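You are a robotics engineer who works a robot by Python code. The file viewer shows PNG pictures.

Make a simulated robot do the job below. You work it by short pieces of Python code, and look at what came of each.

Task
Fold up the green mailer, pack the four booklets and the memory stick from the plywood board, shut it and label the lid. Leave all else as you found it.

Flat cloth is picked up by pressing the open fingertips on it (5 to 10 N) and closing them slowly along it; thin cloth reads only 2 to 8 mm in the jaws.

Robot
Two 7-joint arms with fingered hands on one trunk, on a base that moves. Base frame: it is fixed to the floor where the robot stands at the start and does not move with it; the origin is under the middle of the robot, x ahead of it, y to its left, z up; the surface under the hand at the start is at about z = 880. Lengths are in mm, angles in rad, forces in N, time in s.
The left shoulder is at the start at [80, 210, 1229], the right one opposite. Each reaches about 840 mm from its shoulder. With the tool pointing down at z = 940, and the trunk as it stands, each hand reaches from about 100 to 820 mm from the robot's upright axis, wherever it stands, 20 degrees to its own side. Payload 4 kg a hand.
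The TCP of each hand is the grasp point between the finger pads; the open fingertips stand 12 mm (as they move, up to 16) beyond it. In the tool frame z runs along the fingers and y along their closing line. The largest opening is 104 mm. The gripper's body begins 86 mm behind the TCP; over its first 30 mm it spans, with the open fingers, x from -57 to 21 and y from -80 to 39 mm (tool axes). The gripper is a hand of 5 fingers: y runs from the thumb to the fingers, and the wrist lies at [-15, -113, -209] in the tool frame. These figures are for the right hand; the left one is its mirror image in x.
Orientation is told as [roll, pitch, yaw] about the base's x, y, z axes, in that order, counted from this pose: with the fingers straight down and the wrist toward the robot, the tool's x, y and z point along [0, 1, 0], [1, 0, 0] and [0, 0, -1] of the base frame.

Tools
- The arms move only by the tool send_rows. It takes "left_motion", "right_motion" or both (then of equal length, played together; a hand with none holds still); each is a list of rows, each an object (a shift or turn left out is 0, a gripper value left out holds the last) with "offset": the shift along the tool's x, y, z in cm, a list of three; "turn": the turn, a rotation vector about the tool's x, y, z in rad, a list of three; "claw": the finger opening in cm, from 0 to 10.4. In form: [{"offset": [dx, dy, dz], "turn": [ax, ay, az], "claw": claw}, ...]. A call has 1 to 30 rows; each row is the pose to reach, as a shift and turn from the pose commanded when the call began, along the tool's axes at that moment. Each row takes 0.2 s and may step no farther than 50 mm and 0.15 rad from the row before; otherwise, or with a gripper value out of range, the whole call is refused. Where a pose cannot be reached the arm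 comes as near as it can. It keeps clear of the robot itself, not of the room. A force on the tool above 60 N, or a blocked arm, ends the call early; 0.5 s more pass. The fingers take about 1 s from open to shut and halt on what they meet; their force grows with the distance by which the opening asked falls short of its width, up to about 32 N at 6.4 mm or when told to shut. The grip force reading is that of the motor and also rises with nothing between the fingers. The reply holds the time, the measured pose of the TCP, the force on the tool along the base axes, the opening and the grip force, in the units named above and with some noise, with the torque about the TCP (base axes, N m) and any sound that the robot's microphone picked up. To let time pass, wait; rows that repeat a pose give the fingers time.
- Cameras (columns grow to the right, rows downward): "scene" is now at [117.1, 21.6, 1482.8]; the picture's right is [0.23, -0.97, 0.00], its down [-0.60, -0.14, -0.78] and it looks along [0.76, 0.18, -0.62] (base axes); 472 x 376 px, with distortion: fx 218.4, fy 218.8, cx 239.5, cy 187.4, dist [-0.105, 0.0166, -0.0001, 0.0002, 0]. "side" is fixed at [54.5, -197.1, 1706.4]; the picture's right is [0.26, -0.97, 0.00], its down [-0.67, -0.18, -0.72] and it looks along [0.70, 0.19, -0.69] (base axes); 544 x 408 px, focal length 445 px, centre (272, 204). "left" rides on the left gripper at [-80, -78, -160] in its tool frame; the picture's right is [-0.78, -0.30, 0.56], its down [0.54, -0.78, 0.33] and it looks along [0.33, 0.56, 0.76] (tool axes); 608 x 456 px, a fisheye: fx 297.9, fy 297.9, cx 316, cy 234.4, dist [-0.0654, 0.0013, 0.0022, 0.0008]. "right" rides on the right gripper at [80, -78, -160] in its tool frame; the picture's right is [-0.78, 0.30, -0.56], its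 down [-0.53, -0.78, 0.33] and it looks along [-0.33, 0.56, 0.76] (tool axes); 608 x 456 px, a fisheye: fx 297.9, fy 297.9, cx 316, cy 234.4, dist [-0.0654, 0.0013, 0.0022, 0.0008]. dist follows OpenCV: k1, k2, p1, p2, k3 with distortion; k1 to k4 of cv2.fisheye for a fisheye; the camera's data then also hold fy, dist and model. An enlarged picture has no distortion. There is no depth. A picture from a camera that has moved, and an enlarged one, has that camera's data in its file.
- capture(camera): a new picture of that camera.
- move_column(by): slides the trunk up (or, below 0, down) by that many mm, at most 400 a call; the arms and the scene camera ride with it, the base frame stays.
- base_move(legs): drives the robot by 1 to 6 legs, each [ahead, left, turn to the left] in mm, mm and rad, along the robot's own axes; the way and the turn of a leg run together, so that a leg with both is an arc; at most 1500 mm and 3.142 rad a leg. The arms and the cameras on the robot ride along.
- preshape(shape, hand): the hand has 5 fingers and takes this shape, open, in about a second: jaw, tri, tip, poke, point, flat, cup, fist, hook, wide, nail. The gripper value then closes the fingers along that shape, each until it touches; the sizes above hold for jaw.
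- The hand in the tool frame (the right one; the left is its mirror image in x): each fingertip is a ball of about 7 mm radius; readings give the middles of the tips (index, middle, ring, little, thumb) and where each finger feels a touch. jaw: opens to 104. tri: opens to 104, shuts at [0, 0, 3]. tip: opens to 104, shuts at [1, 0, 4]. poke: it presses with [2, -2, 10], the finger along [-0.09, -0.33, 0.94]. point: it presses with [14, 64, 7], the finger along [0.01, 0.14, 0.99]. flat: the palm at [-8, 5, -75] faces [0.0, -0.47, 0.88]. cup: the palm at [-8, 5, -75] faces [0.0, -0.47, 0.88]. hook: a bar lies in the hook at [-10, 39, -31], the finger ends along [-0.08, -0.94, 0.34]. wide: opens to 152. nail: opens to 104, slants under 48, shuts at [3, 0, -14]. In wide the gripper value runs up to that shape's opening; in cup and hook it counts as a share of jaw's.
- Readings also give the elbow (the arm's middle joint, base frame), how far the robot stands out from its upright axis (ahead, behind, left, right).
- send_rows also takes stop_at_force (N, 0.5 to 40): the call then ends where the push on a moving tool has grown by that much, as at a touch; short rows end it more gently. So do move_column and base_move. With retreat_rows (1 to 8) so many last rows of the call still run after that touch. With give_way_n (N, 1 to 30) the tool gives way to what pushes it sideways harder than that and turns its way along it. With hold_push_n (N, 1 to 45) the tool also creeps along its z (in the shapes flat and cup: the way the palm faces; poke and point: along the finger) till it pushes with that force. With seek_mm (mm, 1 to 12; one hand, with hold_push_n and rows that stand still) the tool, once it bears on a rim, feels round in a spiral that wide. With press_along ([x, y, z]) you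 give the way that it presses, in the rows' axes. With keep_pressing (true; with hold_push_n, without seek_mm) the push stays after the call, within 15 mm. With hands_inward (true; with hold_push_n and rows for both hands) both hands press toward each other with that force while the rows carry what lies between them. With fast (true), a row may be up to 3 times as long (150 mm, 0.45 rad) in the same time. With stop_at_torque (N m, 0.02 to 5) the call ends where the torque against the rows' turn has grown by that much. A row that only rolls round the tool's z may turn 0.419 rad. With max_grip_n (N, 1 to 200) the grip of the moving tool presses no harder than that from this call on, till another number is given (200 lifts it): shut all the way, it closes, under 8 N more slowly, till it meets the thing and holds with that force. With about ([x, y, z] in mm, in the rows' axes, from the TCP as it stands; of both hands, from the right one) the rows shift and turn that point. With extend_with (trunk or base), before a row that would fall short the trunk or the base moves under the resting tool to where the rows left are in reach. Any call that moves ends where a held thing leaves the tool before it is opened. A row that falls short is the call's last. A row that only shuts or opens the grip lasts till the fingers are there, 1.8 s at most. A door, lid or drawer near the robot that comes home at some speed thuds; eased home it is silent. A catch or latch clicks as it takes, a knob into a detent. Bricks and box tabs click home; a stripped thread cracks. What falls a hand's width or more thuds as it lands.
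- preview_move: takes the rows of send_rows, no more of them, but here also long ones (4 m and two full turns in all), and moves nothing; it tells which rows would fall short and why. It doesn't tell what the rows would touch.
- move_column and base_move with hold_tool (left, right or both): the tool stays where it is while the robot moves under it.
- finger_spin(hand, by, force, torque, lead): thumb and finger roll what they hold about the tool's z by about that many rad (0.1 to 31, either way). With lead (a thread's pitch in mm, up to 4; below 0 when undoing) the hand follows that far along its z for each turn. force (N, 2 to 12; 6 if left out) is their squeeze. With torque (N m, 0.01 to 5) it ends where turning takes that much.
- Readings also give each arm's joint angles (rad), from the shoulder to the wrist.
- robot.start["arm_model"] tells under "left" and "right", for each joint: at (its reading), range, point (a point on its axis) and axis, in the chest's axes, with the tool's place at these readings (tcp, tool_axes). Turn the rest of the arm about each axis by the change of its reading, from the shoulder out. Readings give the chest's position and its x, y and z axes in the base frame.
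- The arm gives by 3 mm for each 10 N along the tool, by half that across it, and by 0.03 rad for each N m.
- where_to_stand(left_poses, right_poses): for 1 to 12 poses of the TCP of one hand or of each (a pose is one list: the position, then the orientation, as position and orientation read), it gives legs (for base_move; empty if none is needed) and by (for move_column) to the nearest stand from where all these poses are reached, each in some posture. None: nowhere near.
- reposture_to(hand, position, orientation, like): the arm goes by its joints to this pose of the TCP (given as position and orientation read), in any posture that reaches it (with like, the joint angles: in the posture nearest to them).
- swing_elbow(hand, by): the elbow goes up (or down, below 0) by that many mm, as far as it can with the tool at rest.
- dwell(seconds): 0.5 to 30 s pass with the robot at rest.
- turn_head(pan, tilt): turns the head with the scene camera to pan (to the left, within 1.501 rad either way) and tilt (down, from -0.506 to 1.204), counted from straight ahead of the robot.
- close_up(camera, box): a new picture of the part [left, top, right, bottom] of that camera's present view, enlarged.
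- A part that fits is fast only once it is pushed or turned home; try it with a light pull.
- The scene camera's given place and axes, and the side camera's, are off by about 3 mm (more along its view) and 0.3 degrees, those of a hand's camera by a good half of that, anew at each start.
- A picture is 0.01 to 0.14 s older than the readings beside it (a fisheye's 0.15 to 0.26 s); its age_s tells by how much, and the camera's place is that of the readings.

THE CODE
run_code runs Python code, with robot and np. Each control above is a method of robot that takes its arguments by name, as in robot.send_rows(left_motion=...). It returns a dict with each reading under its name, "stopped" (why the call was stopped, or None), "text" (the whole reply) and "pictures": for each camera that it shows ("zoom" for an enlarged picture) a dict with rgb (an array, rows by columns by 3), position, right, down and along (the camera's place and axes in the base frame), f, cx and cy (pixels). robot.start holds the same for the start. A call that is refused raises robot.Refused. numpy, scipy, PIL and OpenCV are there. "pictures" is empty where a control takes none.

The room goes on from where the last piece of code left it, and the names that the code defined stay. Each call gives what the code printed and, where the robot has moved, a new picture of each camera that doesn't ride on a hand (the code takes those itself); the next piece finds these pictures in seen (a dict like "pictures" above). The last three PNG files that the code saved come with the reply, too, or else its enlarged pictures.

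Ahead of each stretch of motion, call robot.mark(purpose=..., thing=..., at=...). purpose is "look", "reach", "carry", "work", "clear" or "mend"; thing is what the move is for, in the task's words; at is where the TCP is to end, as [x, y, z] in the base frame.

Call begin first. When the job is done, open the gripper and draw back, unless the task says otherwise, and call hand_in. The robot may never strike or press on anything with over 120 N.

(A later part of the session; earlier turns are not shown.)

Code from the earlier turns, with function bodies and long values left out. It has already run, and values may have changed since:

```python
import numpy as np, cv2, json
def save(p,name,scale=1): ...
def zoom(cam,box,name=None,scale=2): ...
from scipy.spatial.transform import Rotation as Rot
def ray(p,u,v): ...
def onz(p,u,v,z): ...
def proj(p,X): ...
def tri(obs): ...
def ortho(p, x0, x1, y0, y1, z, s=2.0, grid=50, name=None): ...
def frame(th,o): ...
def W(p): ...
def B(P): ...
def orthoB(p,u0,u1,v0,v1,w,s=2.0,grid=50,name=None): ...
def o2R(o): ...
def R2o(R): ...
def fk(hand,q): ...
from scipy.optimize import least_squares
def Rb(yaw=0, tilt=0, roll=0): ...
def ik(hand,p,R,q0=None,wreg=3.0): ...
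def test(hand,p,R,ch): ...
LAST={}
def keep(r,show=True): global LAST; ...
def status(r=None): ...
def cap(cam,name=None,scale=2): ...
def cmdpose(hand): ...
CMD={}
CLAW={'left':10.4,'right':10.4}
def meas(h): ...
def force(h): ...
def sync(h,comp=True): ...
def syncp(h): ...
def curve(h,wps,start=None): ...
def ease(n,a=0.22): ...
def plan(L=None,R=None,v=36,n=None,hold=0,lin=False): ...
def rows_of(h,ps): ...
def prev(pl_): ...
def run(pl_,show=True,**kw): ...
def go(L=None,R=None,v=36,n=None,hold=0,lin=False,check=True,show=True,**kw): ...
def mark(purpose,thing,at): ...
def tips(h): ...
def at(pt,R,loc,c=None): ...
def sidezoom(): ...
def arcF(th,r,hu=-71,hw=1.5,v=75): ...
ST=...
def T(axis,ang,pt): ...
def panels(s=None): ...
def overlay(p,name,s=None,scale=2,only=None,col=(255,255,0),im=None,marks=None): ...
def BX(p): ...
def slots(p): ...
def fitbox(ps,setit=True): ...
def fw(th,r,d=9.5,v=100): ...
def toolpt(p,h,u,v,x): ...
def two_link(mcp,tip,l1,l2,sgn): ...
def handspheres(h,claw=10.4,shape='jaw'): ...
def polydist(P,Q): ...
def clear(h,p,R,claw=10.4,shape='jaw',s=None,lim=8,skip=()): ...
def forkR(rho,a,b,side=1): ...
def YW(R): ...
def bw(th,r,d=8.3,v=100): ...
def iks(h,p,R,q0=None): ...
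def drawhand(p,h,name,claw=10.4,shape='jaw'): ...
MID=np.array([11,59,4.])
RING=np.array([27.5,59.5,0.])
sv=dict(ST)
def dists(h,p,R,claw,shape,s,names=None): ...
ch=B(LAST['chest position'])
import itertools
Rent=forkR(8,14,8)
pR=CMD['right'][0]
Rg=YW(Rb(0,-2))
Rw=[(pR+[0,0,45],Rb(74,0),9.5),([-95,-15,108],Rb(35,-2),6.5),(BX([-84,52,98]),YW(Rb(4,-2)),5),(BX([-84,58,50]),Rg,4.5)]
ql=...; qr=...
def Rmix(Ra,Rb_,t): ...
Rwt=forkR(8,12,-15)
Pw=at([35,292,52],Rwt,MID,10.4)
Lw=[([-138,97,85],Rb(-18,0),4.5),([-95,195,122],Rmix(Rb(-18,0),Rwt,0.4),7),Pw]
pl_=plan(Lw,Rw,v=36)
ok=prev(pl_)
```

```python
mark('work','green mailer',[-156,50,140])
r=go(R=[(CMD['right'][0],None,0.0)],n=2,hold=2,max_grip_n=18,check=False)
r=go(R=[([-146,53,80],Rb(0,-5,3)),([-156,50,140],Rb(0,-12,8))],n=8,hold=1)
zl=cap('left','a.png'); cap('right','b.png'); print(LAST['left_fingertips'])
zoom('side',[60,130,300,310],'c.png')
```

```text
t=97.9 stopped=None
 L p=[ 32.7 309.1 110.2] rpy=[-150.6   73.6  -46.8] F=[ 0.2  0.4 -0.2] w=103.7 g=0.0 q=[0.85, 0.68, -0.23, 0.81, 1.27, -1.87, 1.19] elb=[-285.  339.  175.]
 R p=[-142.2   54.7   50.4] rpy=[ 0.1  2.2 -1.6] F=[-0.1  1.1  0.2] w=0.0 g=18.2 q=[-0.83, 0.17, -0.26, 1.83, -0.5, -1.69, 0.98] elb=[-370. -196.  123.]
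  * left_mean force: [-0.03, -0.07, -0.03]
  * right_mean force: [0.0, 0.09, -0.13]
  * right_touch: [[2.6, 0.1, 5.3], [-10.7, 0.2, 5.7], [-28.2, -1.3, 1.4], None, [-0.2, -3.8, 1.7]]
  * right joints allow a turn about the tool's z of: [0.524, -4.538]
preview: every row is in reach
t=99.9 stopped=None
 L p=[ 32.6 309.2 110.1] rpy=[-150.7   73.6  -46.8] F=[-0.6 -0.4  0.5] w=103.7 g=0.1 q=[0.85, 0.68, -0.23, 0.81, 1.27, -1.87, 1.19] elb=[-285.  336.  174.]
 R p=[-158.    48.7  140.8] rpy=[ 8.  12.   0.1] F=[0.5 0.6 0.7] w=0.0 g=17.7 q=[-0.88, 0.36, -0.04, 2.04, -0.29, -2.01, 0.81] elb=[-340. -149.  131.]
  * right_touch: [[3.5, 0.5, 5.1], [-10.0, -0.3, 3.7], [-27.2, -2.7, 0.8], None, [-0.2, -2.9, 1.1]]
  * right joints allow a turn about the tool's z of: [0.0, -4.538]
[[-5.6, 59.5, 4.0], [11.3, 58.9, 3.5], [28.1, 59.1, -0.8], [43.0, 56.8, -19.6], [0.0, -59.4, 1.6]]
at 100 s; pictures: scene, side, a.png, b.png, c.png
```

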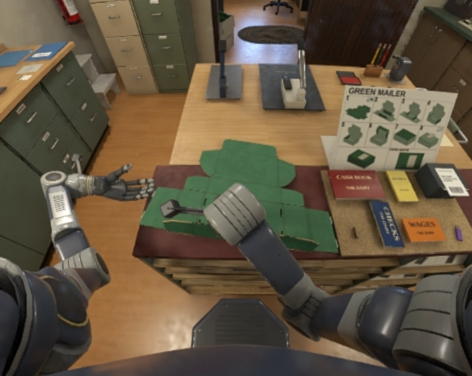

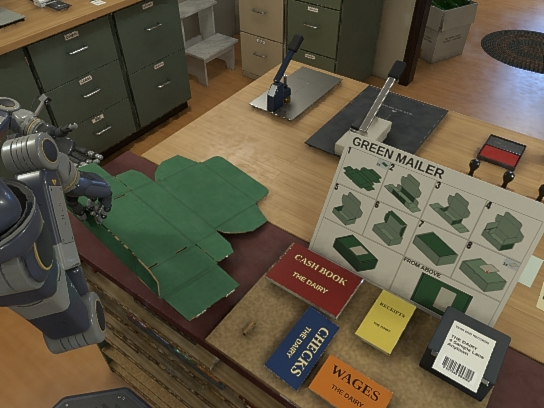

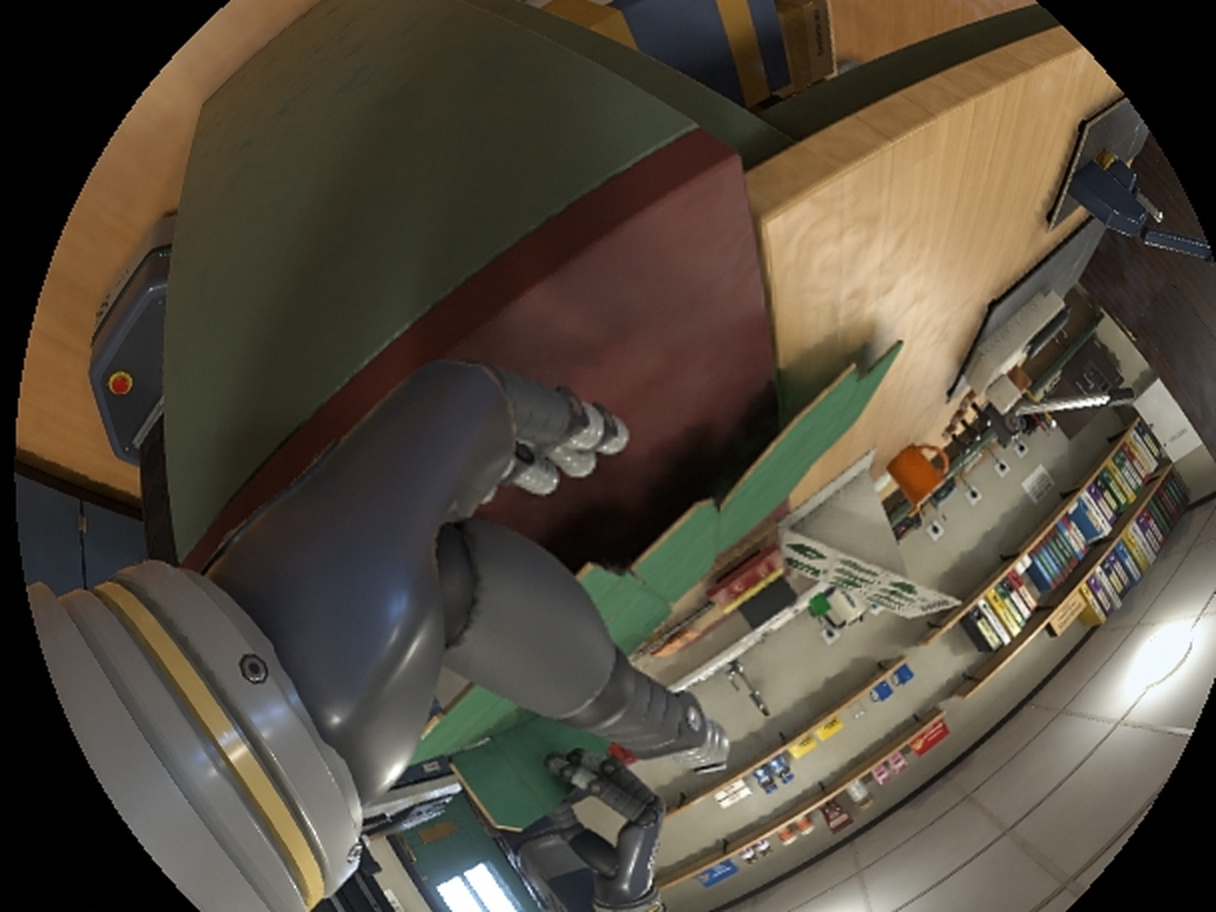

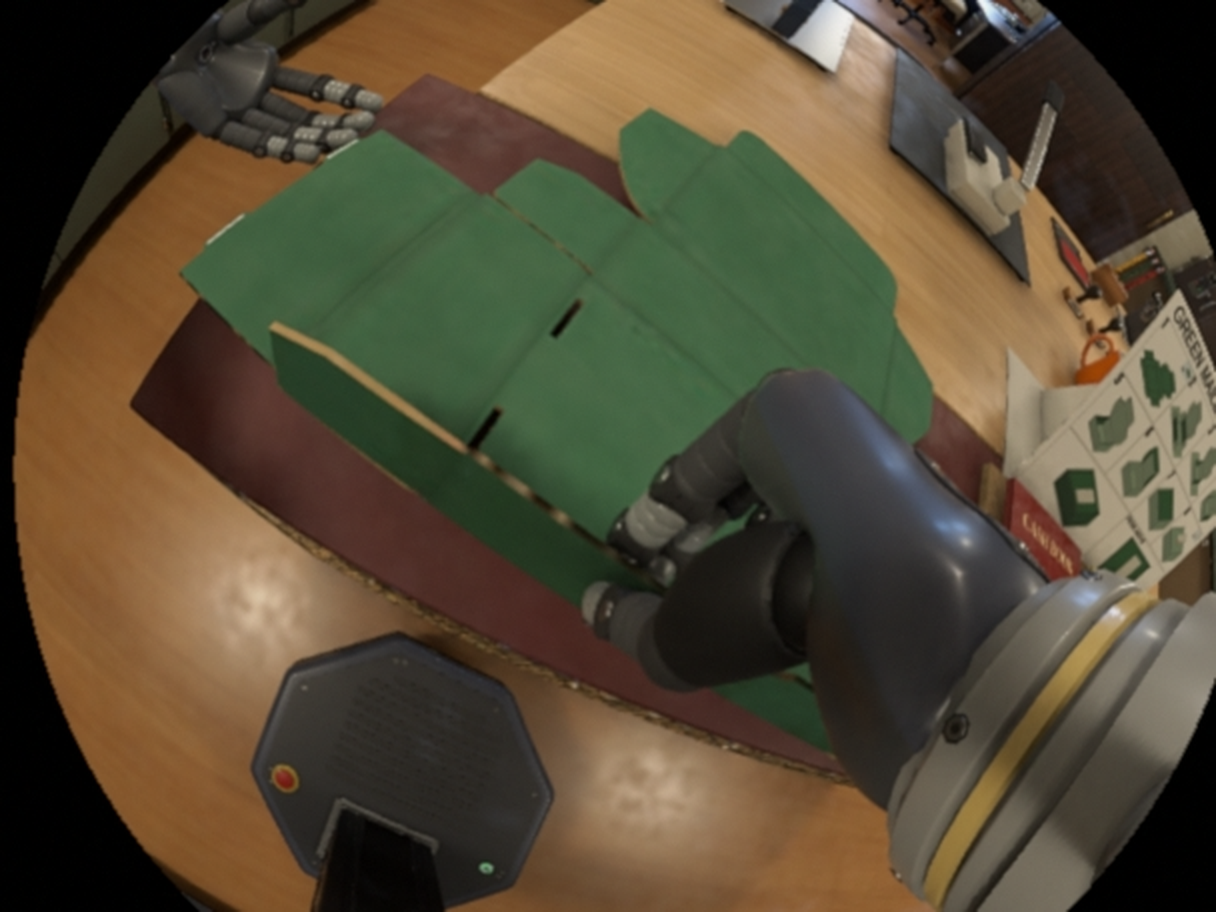

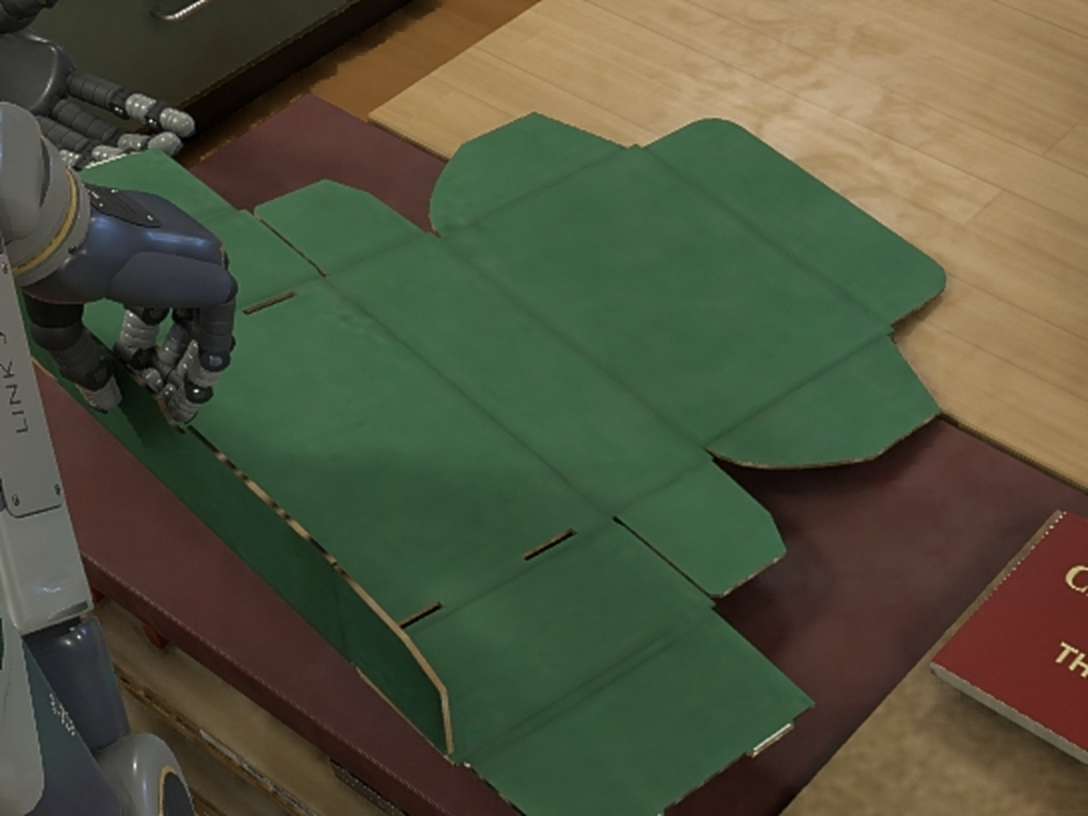

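```python
def fit(obs,keys,setit=True,prior=0.02):
    x0=np.array([ST[k] for k in keys],float)
    def res(x):
        pan=panels(dict(zip(keys,x))); out=[]
        for p,n,i,u,v in obs:
            o,d=ray(p,u/2-0.25,v/2-0.25); X=W(pan[n][i])-o; out.append(X-d*(X@d))
        return np.r_[np.concatenate(out),prior*(x-x0)]
    s=least_squares(res,x0,loss='soft_l1',f_scale=3); e=np.linalg.norm(s.fun[:3*len(obs)].reshape(-1,3),axis=1)
    print({k:round(float(v),1) for k,v in zip(keys,s.x)},'err',np.round(e,1))
    if setit: ST.update(zip(keys,s.x))
pr=cap('right'); zs1=sidezoom()
obs=[(pr,'iL',10,383,131),(pr,'iL',1,181,273),(pr,'eBL',2,539,158),(pr,'eBL',0,590,272),(pr,'dL',4,650,108),(pr,'dL',0,643,217),
(zs1,'eBL',2,327,180),(zs1,'eBL',0,325,275),(zs1,'dL',4,533,113),(zs1,'dL',0,439,235),(zs1,'eBR',0,614,518),(zs1,'dR',0,709,453),(zs1,'iR',10,814,705),(zs1,'iL',10,163,151),(zs1,'dR',4,941,413),(zl,'eBL',2,694,504),(zl,'dL',4,856,365)]
ST.update(w=60,pitch=10,roll=8)
fit(obs,['u','v','w','yaw','pitch','roll','Bk','lid','sL','sR'])
pan=panels(); print(pan['B'],pan['eBL'],pan['iL'][[1,10]],pan['dL'],pan['base'],sep='\n')
overlay(pr,'a.png')
```

```text
{'u': -89.1, 'v': -4.4, 'w': 62.1, 'yaw': -4.6, 'pitch': 13.0, 'roll': 6.7, 'Bk': 3.1, 'lid': 3.0, 'sL': -1.1, 'sR': 0.5} err [3.  0.6 3.6 1.  3.  5.7 2.3 5.3 2.3 4.5 0.9 3.  0.2 1.7 2.6 1.3 2.6]
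[[ -25.  -130.1   32.2]
 [  47.6 -136.4   19.5]
 [  73.   102.7   46.9]
 [   0.4  109.    59.6]]
[[  3.1 106.8  58.8]
 [ 11.  180.9  67.3]
 [ 61.1 176.5  58.6]
 [ 71.1 149.8  53.4]
 [ 68.9 101.1  47.3]]
[[-131.9  271.4  108. ]
 [   9.9  260.    75.2]]
[[ 73.   92.7  45.6]
 [ 78.3 105.2  46.6]
 [103.8 128.8  46.8]
 [143.  150.1  45.2]
 [198.3 145.   38.5]
 [213.4  79.7  28.7]]
[[-178.6 -118.3   67.6]
 [ -25.1 -130.6   32.2]
 [   0.5  109.5   59.6]
 [-153.   121.8   95.1]]
at 100 s; pictures: a.png
```

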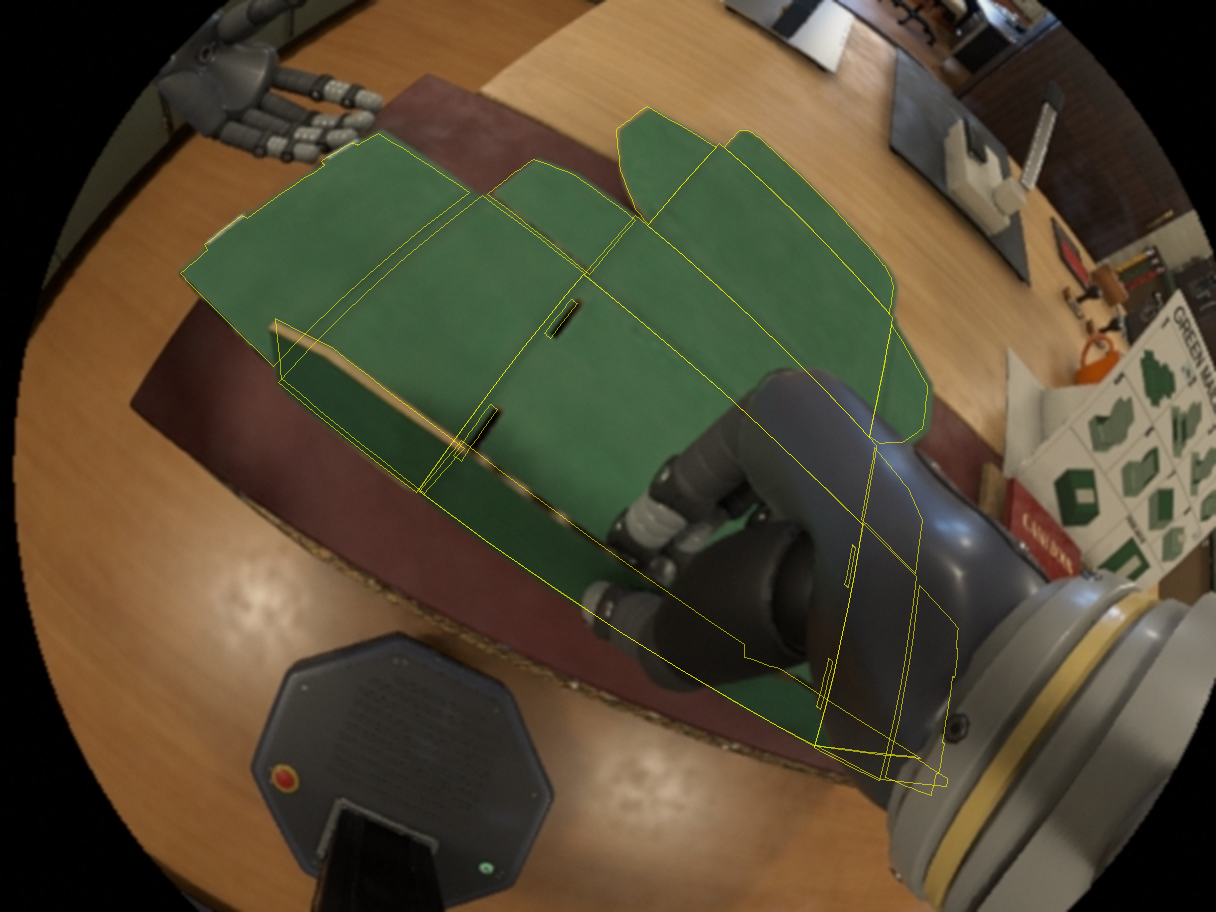

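```python
Lw=[at([58,240,33],forkR(6,14,-14),MID),at([70,165,27],forkR(6,17,-4),MID),at([72,92,27],forkR(8,20,2),MID)]
pl_=plan(Lw,v=26); ok=prev(pl_)
ql=np.array(LAST['left_joint angles'])
for a in pl_['left'][1::2]+[pl_['left'][-1]]:
    ql,t=iks('left',a[0],a[1],ql); print(np.round(a[0]+a[1]@MID),t,'|',clear('left',a[0],a[1],lim=12))
```

```text
preview: every row is in reach
[ 47. 268.  41.] ik 0/0.00 q=[0.8, 0.7, -0.2, 0.8, 1.3, -1.8, 1.2] elb=[-276.  330.  175.] wr=[-33. 505. 152.] | 
[ 63. 222.  31.] ik 0/0.00 q=[0.7, 0.7, -0.2, 0.7, 1.3, -1.8, 1.2] elb=[-265.  317.  174.] wr=[ -7. 465. 137.] | m1:table=11 m2:table=11
[ 70. 172.  27.] ik 0/0.00 q=[0.6, 0.7, -0.3, 0.6, 1.3, -1.7, 1.1] elb=[-237.  308.  187.] wr=[ 34. 424. 128.] | m1:table=6 m2:table=7 r1:table=10 l2:table=10 r2:table=10 l1:table=10 l3:table=10 lT:table=10
[ 71. 121.  27.] ik 0/0.00 q=[0.4, 0.8, -0.3, 0.5, 1.4, -1.7, 1.1] elb=[-223.  291.  190.] wr=[ 56. 378. 120.] | m1:table=5 m2:table=5 r1:table=8 l1:table=8 l2:table=8 r2:table=8 l3:table=8 lT:table=9 iT:dL=10
[72. 92. 27.] ik 0/0.00 q=[0.4, 0.8, -0.3, 0.5, 1.4, -1.7, 1.0] elb=[-218.  281.  190.] wr=[ 65. 351. 116.] | m1:table=4 m2:table=5 iT:lid=6 iT:dL=6 l1:table=6 i3:lid=6 i3:dL=6 l2:table=7 r1:table=7
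[72. 92. 27.] ik 0/0.00 q=[0.4, 0.8, -0.3, 0.5, 1.4, -1.7, 1.0] elb=[-218.  281.  190.] wr=[ 65. 351. 116.] | m1:table=4 m2:table=5 iT:lid=6 iT:dL=6 l1:table=6 i3:lid=6 i3:dL=6 l2:table=7 r1:table=7
at 100 s; pictures: scene, side
```

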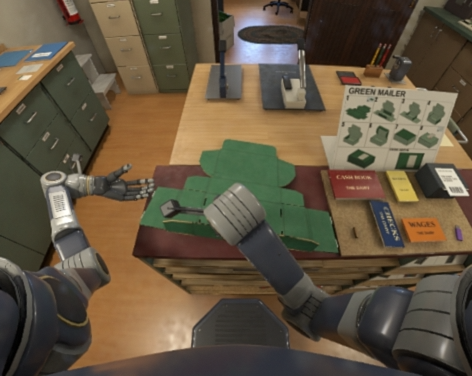

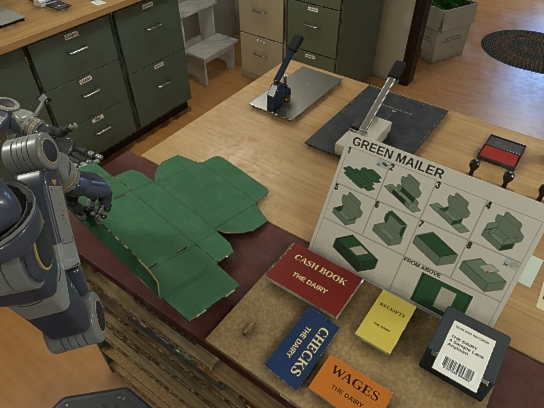

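```python
mark('reach','green mailer back wall',pl_['left'][-1][0])
r=run(pl_)
mark('carry','green mailer',[-163,52,53])
r=go(R=[([-160,51,90],Rb(1,-5,4)),([-163,52,54],Rb(2,2,1))],n=8)
zl=cap('left','a.png'); pr=cap('right','b.png'); zs1=zoom('side',[60,130,300,310],'c.png')
```

```text
t=102.4 stopped=None
 L p=[ 74.4 112.5  82.8] rpy=[-156.9   68.9  -70. ] F=[-0.5  0.9  2.7] w=104.2 g=0.1 q=[0.39, 0.74, -0.27, 0.55, 1.4, -1.7, 1.07] elb=[-225.  281.  185.]
 R p=[-157.8   48.6  140.6] rpy=[ 7.9 11.9  0.1] F=[-0.2  0.  -0.4] w=0.0 g=17.7 q=[-0.88, 0.35, -0.05, 2.04, -0.29, -2.01, 0.82] elb=[-340. -152.  133.]
  * left_touch: [None, [11.6, 70.6, -44.3], None, None, None]
  * right_touch: [[2.2, 1.3, 3.9], [-10.9, -0.3, 3.8], [-27.1, -1.8, 1.3], None, [-1.2, -2.8, 2.2]]
  * left joints allow a turn about the tool's z of: [1.571, -0.349]
preview: every row is in reach
t=104.4 stopped=None
 L p=[ 75.2 112.1  83.6] rpy=[-156.4   68.9  -69.7] F=[1.4 0.6 4. ] w=103.8 g=0.1 q=[0.39, 0.74, -0.27, 0.56, 1.4, -1.7, 1.07] elb=[-225.  283.  185.]
 R p=[-164.4   50.8   56.2] rpy=[ 1.  -1.9  1.9] F=[0.1 1.1 0.1] w=0.0 g=18.2 q=[-0.97, 0.07, -0.19, 1.92, -0.59, -1.63, 0.99] elb=[-389. -218.  122.]
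  * left_touch: [[-7.3, 45.9, -10.6], [12.0, 71.7, -44.3], None, None, None]
  * right_touch: [[2.8, 1.3, 4.1], [-9.5, 0.3, 3.7], [-27.6, -3.3, 0.6], None, [-1.4, -2.9, 1.8]]
  * right joints allow a turn about the tool's z of: [2.793, -4.712]
at 104 s; pictures: scene, side, a.png, b.png, c.png
```

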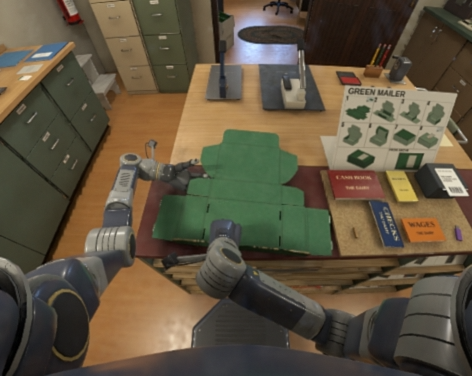

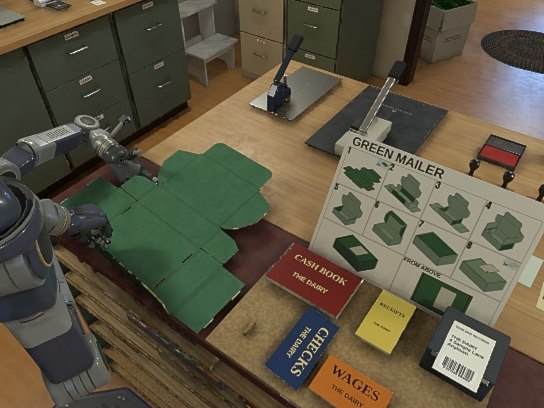

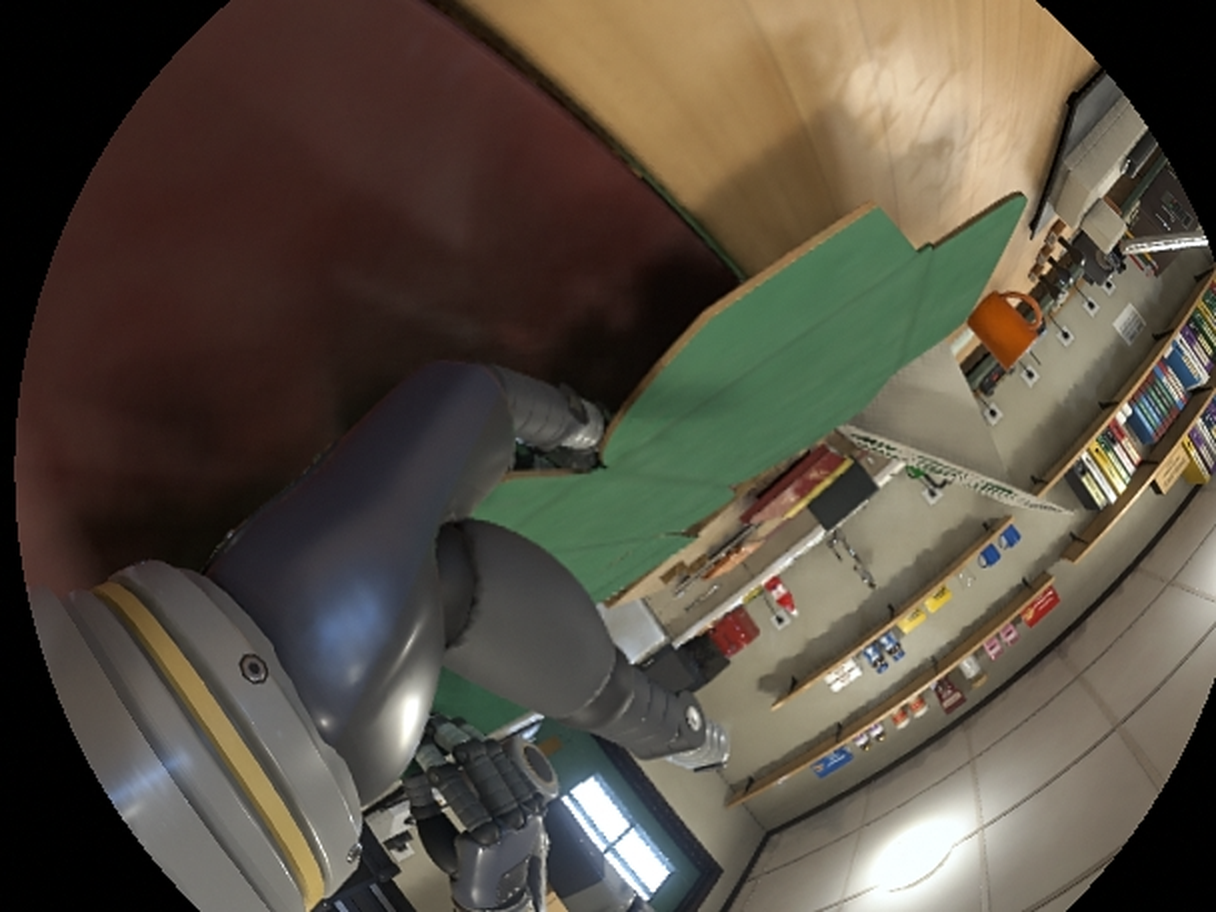

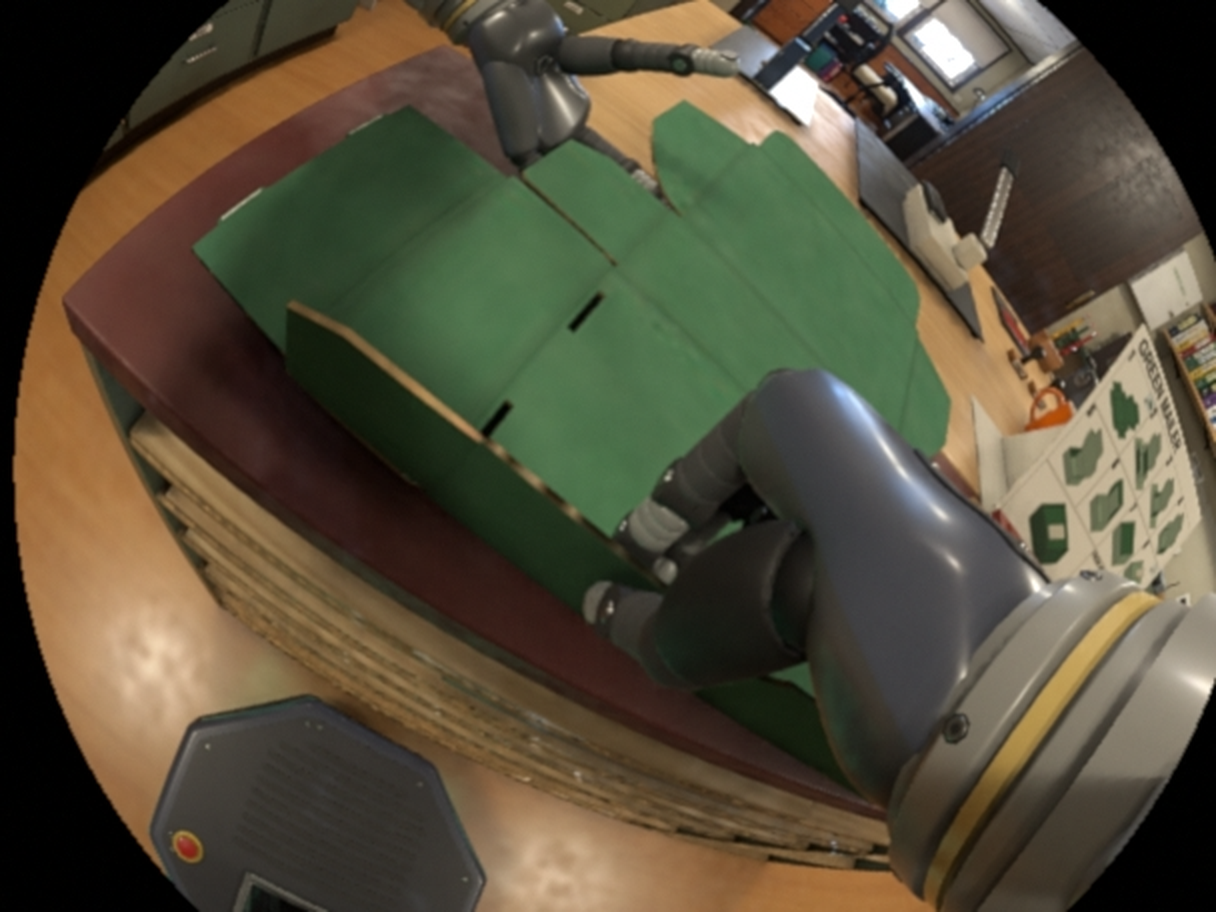

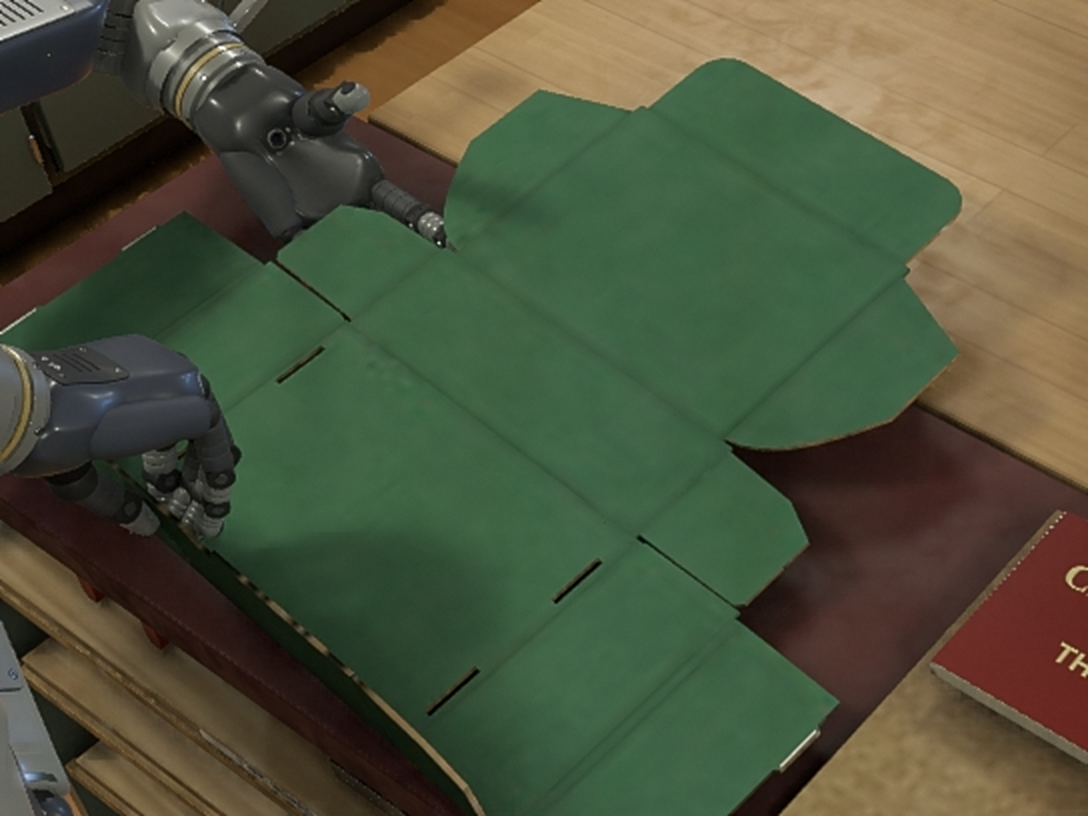

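```python
obs=[(pr,'iL',10,408,105),(pr,'iL',1,193,247),(pr,'eBL',0,614,263),(pr,'dL',4,685,101),(pr,'dL',0,682,216),
(zs1,'eBL',2,341,206),(zs1,'eBL',0,349,320),(zs1,'dL',4,538,90),(zs1,'dL',0,455,250),(zs1,'eBR',0,638,537),(zs1,'dR',0,724,440),(zs1,'iR',10,839,703),(zs1,'iL',10,184,212),(zs1,'dR',4,958,352),(zl,'dL',4,873,203)]
ST.update(w=15,pitch=-8,roll=2,yaw=0)
fit(obs,['u','v','w','yaw','pitch','roll','Bk','lid','sL','sR'])
print(panels()['base'],tips('left'))
Rp=YW(Rb(85,0,-20)); Pp=BX([-35,-40,13])
Rw=[(CMD['right'][0]+[-2,0,8],None,3.5),([-160,40,102],Rb(8,0),5),(BX([-50,-15,112]),Rmix(Rb(8,0),Rp,0.6),8),(BX([-37,-38,72]),Rp,10.4),(Pp+[0,0,6],Rp,10.4)]
pl_=plan(R=Rw,v=34); ok=prev(pl_)
for a in pl_['right'][1::2]: print(np.round(a[0]),round(a[2],1),clear('right',a[0],a[1],a[2],lim=6))
```

```text
{'u': -87.6, 'v': -11.7, 'w': 14.7, 'yaw': -5.1, 'pitch': -5.1, 'roll': 2.0, 'Bk': 3.8, 'lid': -1.4, 'sL': -0.1, 'sR': 2.2} err [3.4 4.8 1.7 4.7 0.9 2.3 3.8 0.9 2.3 1.8 1.6 0.1 2.6 3.2 5.7]
[[-176.3 -125.7    4.9]
 [ -19.6 -139.6   19.1]
 [   1.2  102.3   27.6]
 [-155.5  116.3   13.4]] [[ 88.6  89.9  31.7]
 [ 71.8  89.2  28. ]
 [ 54.9  93.8  24.2]
 [ 41.3 112.7  17.9]
 [ 67.7 130.7 139.5]]
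preview: every row is in reach
[-163.   48.   83.] 4.5 t2:F=5 tT:F=5
[-157.   32.  105.] 5.6 
[-150.   12.  109.] 6.5 
[-144.   -6.  111.] 7.2 
[-139.  -21.  112.] 7.9 
[-134.  -34.  105.] 9.2 
[-129.  -44.   84.] 10.3 
[-127.  -48.   51.] 10.4 
[-126.  -48.   19.] 10.4 iT:base=-8 i3:base=-8 mT:base=-5 m3:base=-4 t2:base=-2 tT:base=-2 rT:base=4 r3:base=4
at 104 s; pictures: scene, side
```

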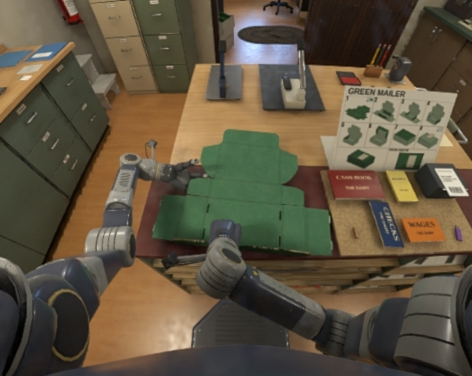

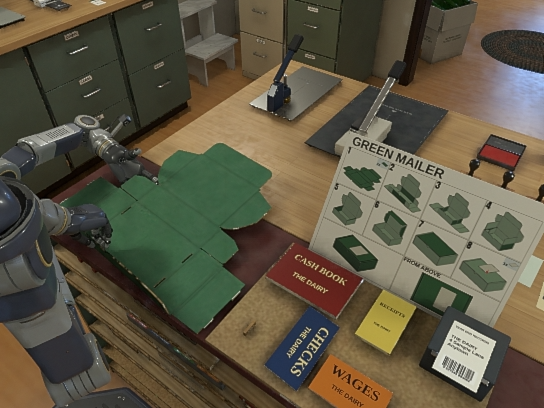

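```python
mark('reach','green mailer',Pp)
r=go(R=[(CMD['right'][0],None,2.5)],n=2,show=False,check=False,max_grip_n=200)
pl_=plan(R=Rw,v=34); r=run(pl_,show=False)
mark('work','green mailer',Pp)
dn=(CMD['right'][1].T@np.array([0,0,-1.])).tolist()
r=go(R=[(Pp+[0,0,2],None)],n=2,hold=2,hold_push_n=22,keep_pressing=True,press_along=dn,check=False); print(tips('right'),tips('left'))
ST.update(w=0,pitch=0,roll=0,sL=0,sR=0)
pr=cap('right'); zs1=sidezoom(); fitbox([pr,zs1]); ST['Bk']=20; ST['lid']=-3
overlay(pr,'a.png'); overlay(zs1,'b.png')
```

```text
t=112.1 stopped=None
 L p=[ 73.4 111.7  83.2] rpy=[-156.    68.9  -69.5] F=[ 1.9 -0.   1.4] w=100.5 g=0.1 q=[0.39, 0.74, -0.27, 0.55, 1.4, -1.7, 1.06] elb=[-224.  280.  186.]
 R p=[-127.9  -48.    14.5] rpy=[-20.6  -1.5  79.8] F=[-3.3 -3.  19.8] w=95.5 g=0.1 q=[-0.55, -0.26, 0.18, 2.02, 0.47, -1.14, -1.18] elb=[-477. -266.  135.]
  * left_mean force: [2.39, -0.36, 1.29]
  * left_touch: [[-5.2, 48.3, 5.9], [11.9, 72.0, -44.4], None, [48.7, 19.9, -64.4], None]
  * right_mean force: [-3.99, -2.09, 18.91]
  * right_still pressing with: 22
  * right_touch: [[5.3, 57.3, 7.1], [-8.2, 61.0, 11.4], None, None, [1.7, -65.4, 7.0]]
  * right joints allow a turn about the tool's z of: [1.396, -1.222]
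[[-121.9    8.6   11.4]
 [-105.5    6.7   16.6]
 [ -92.2    5.    24.6]
 [ -84.9    1.2   49.1]
 [-137.4 -108.7   11.6]] [[ 83.9  90.1  35.9]
 [ 69.6  88.9  29.7]
 [ 53.2  93.5  23.7]
 [ 39.6 112.4  18.9]
 [ 65.8 130.3 139.1]]
[((41.5, 116), [-31.2, 113.6]), ((41.5, -116), [-50.4, -121.6]), ((-41.5, -116), [-137.6, -119.3])]
box [-83.7  -2.8] -4.6 res 4.2
at 115 s; pictures: scene, side, a.png, b.png
```

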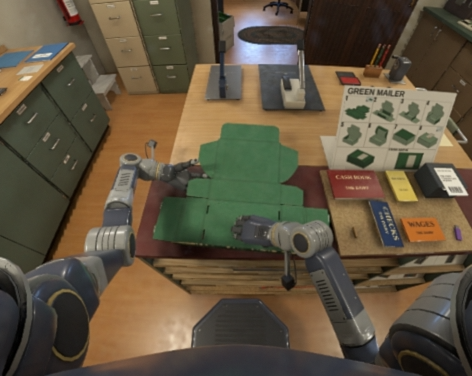

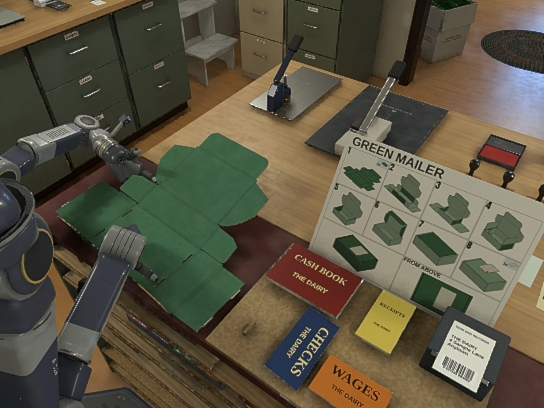

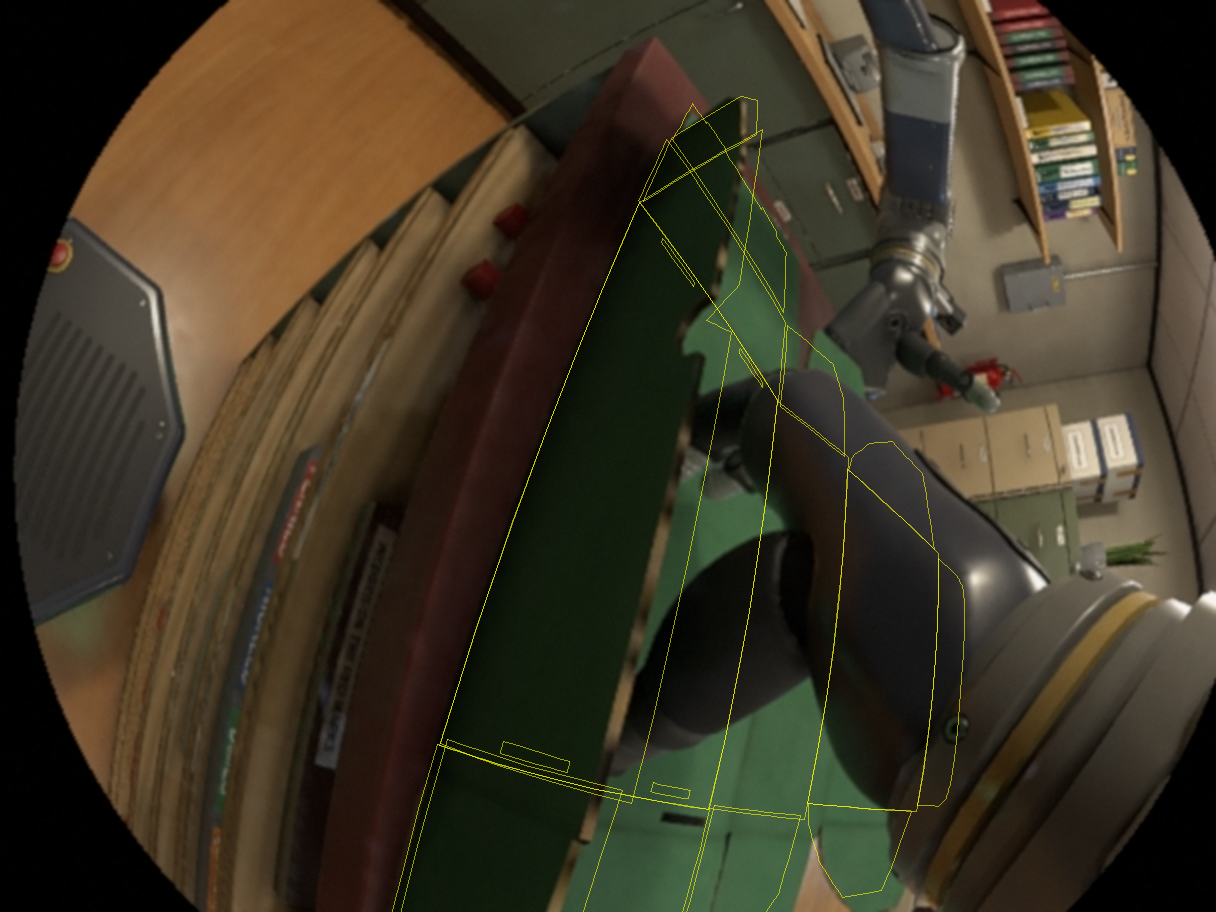

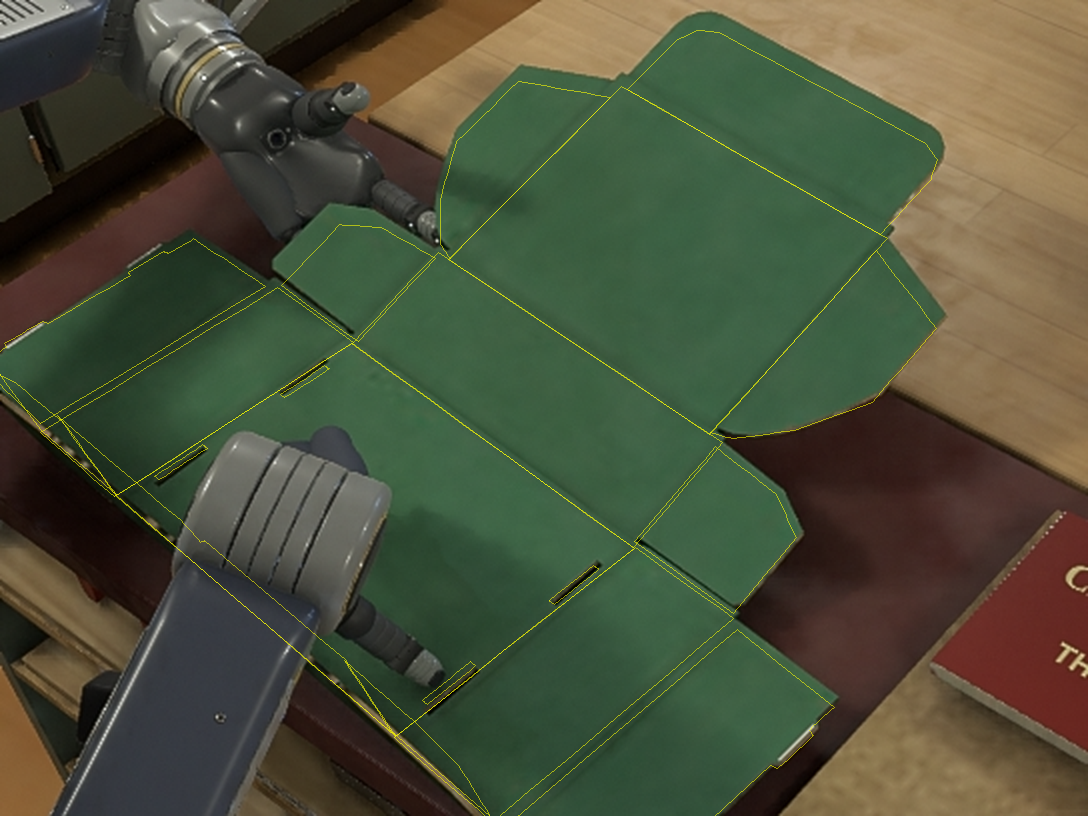

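```python
obs=[(zs1,'eBL',0,353,333),(zs1,'eBR',0,637,541),(zs1,'dL',0,448,248),(zs1,'dR',0,719,430),(zs1,'iR',10,838,698),(zs1,'iL',10,190,230),(zs1,'dR',4,946,315),(zs1,'dL',4,521,65),(zs1,'slotR-1',1,428,712),(zs1,'slotL-1',1,158,482),(pr,'eBR',0,729,832),(pr,'slotR1',0,662,816),(pr,'slotR1',1,704,819)]
fit(obs,['u','v','w','yaw','pitch','roll','Bk','lid'],setit=False)
fit(obs,['u','v','yaw','Bk','lid'])
overlay(pr,'a.png')
p,R=meas('left'); X=p+R@RING; loc=Rot.from_euler('z',-ST['yaw'],degrees=True).apply(X-[ST['u'],ST['v'],0]); print('ring',loc)
keys=[(38,28,24,8,54,104),(60,42,33,16,55,104),(90,70,33,20,57,106),(112,92,33,20,58,106),(137,105,33,20,58,106)]
Lw=[at(bw(th,r_,v=v_),YW(forkR(rho,a,b)),RING) for th,rho,a,b,r_,v_ in keys]
ql=np.array(LAST['left_joint angles'])
for k,w in zip(keys,Lw):
    ql,t=iks('left',w[0],w[1],ql); print(k,np.round(w[0]),t,'\n   ',clear('left',w[0],w[1],s=dict(Bk=k[0],lid=-max(4,k[0]-115)),lim=6))
pl_=plan(Lw,v=26); print(len(pl_['left'])); prev(pl_)
```

```text
{'u': -89.8, 'v': -13.9, 'w': 11.1, 'yaw': -4.6, 'pitch': -3.7, 'roll': 0.3, 'Bk': 16.3, 'lid': -0.8} err [2.1 1.5 1.5 1.7 5.6 0.5 1.8 2.3 1.3 1.4 2.  1.7 1.1]
{'u': -81.4, 'v': -7.9, 'yaw': -4.4, 'Bk': 26.4, 'lid': -6.7} err [ 8.9  3.9  2.9  2.8  5.9  8.6  3.4  4.   5.8  5.1 11.8 10.2 11. ]
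ring [127.1 110.6  23.7]
(38, 28, 24, 8, 54, 104) [ 56. 106.  91.] ik 0/0.00 q=[0.3, 0.9, -0.3, 0.3, 1.4, -1.8, 0.6] elb=[-197.  278.  209.] wr=[ 81. 342. 115.] 
    palm:eBL=-13 l1:eBL=-3 rT:B=-0 r3:B=0 mT:B=1 m3:B=1 mT:lid=2 m3:lid=2 iT:lid=3
(60, 42, 33, 16, 55, 104) [ 35. 111. 106.] ik 0/0.00 q=[0.3, 1.0, -0.3, 0.1, 1.4, -1.9, 0.3] elb=[-169.  276.  239.] wr=[103. 339. 126.] 
    rT:B=-0 r3:B=0 mT:B=2 m3:B=2 mT:lid=3 m3:lid=3 palm:eBL=6
(90, 70, 33, 20, 57, 106) [-19. 115. 110.] ik 0/0.00 q=[0.5, 0.6, -0.3, 0.9, 1.4, -1.9, 0.2] elb=[-255.  277.  166.] wr=[ 39. 339. 167.] 
    rT:B=-0 r3:B=0 mT:B=3 mT:lid=3 m3:B=3 m3:lid=3
(112, 92, 33, 20, 58, 106) [-58. 118.  94.] ik 0/0.00 q=[0.5, 0.4, -0.3, 1.2, 1.3, -1.8, -0.1] elb=[-312.  259.  138.] wr=[-24. 344. 161.] 
    rT:B=-0 r3:B=0 mT:B=3 mT:lid=3 m3:B=3 m3:lid=3
(137, 105, 33, 20, 58, 106) [-87. 120.  70.] ik 0/0.00 q=[0.6, 0.3, -0.3, 1.3, 1.3, -1.8, -0.4] elb=[-350.  240.  126.] wr=[-69. 347. 140.] 
    rT:B=-0 r3:B=0 lT:eBL=4 l3:eBL=4 lT:B=5 l3:B=5 mT:lid=5 mT:B=5 m3:lid=6
25
preview: every row is in reach
at 117 s; pictures: scene, side, a.png
```

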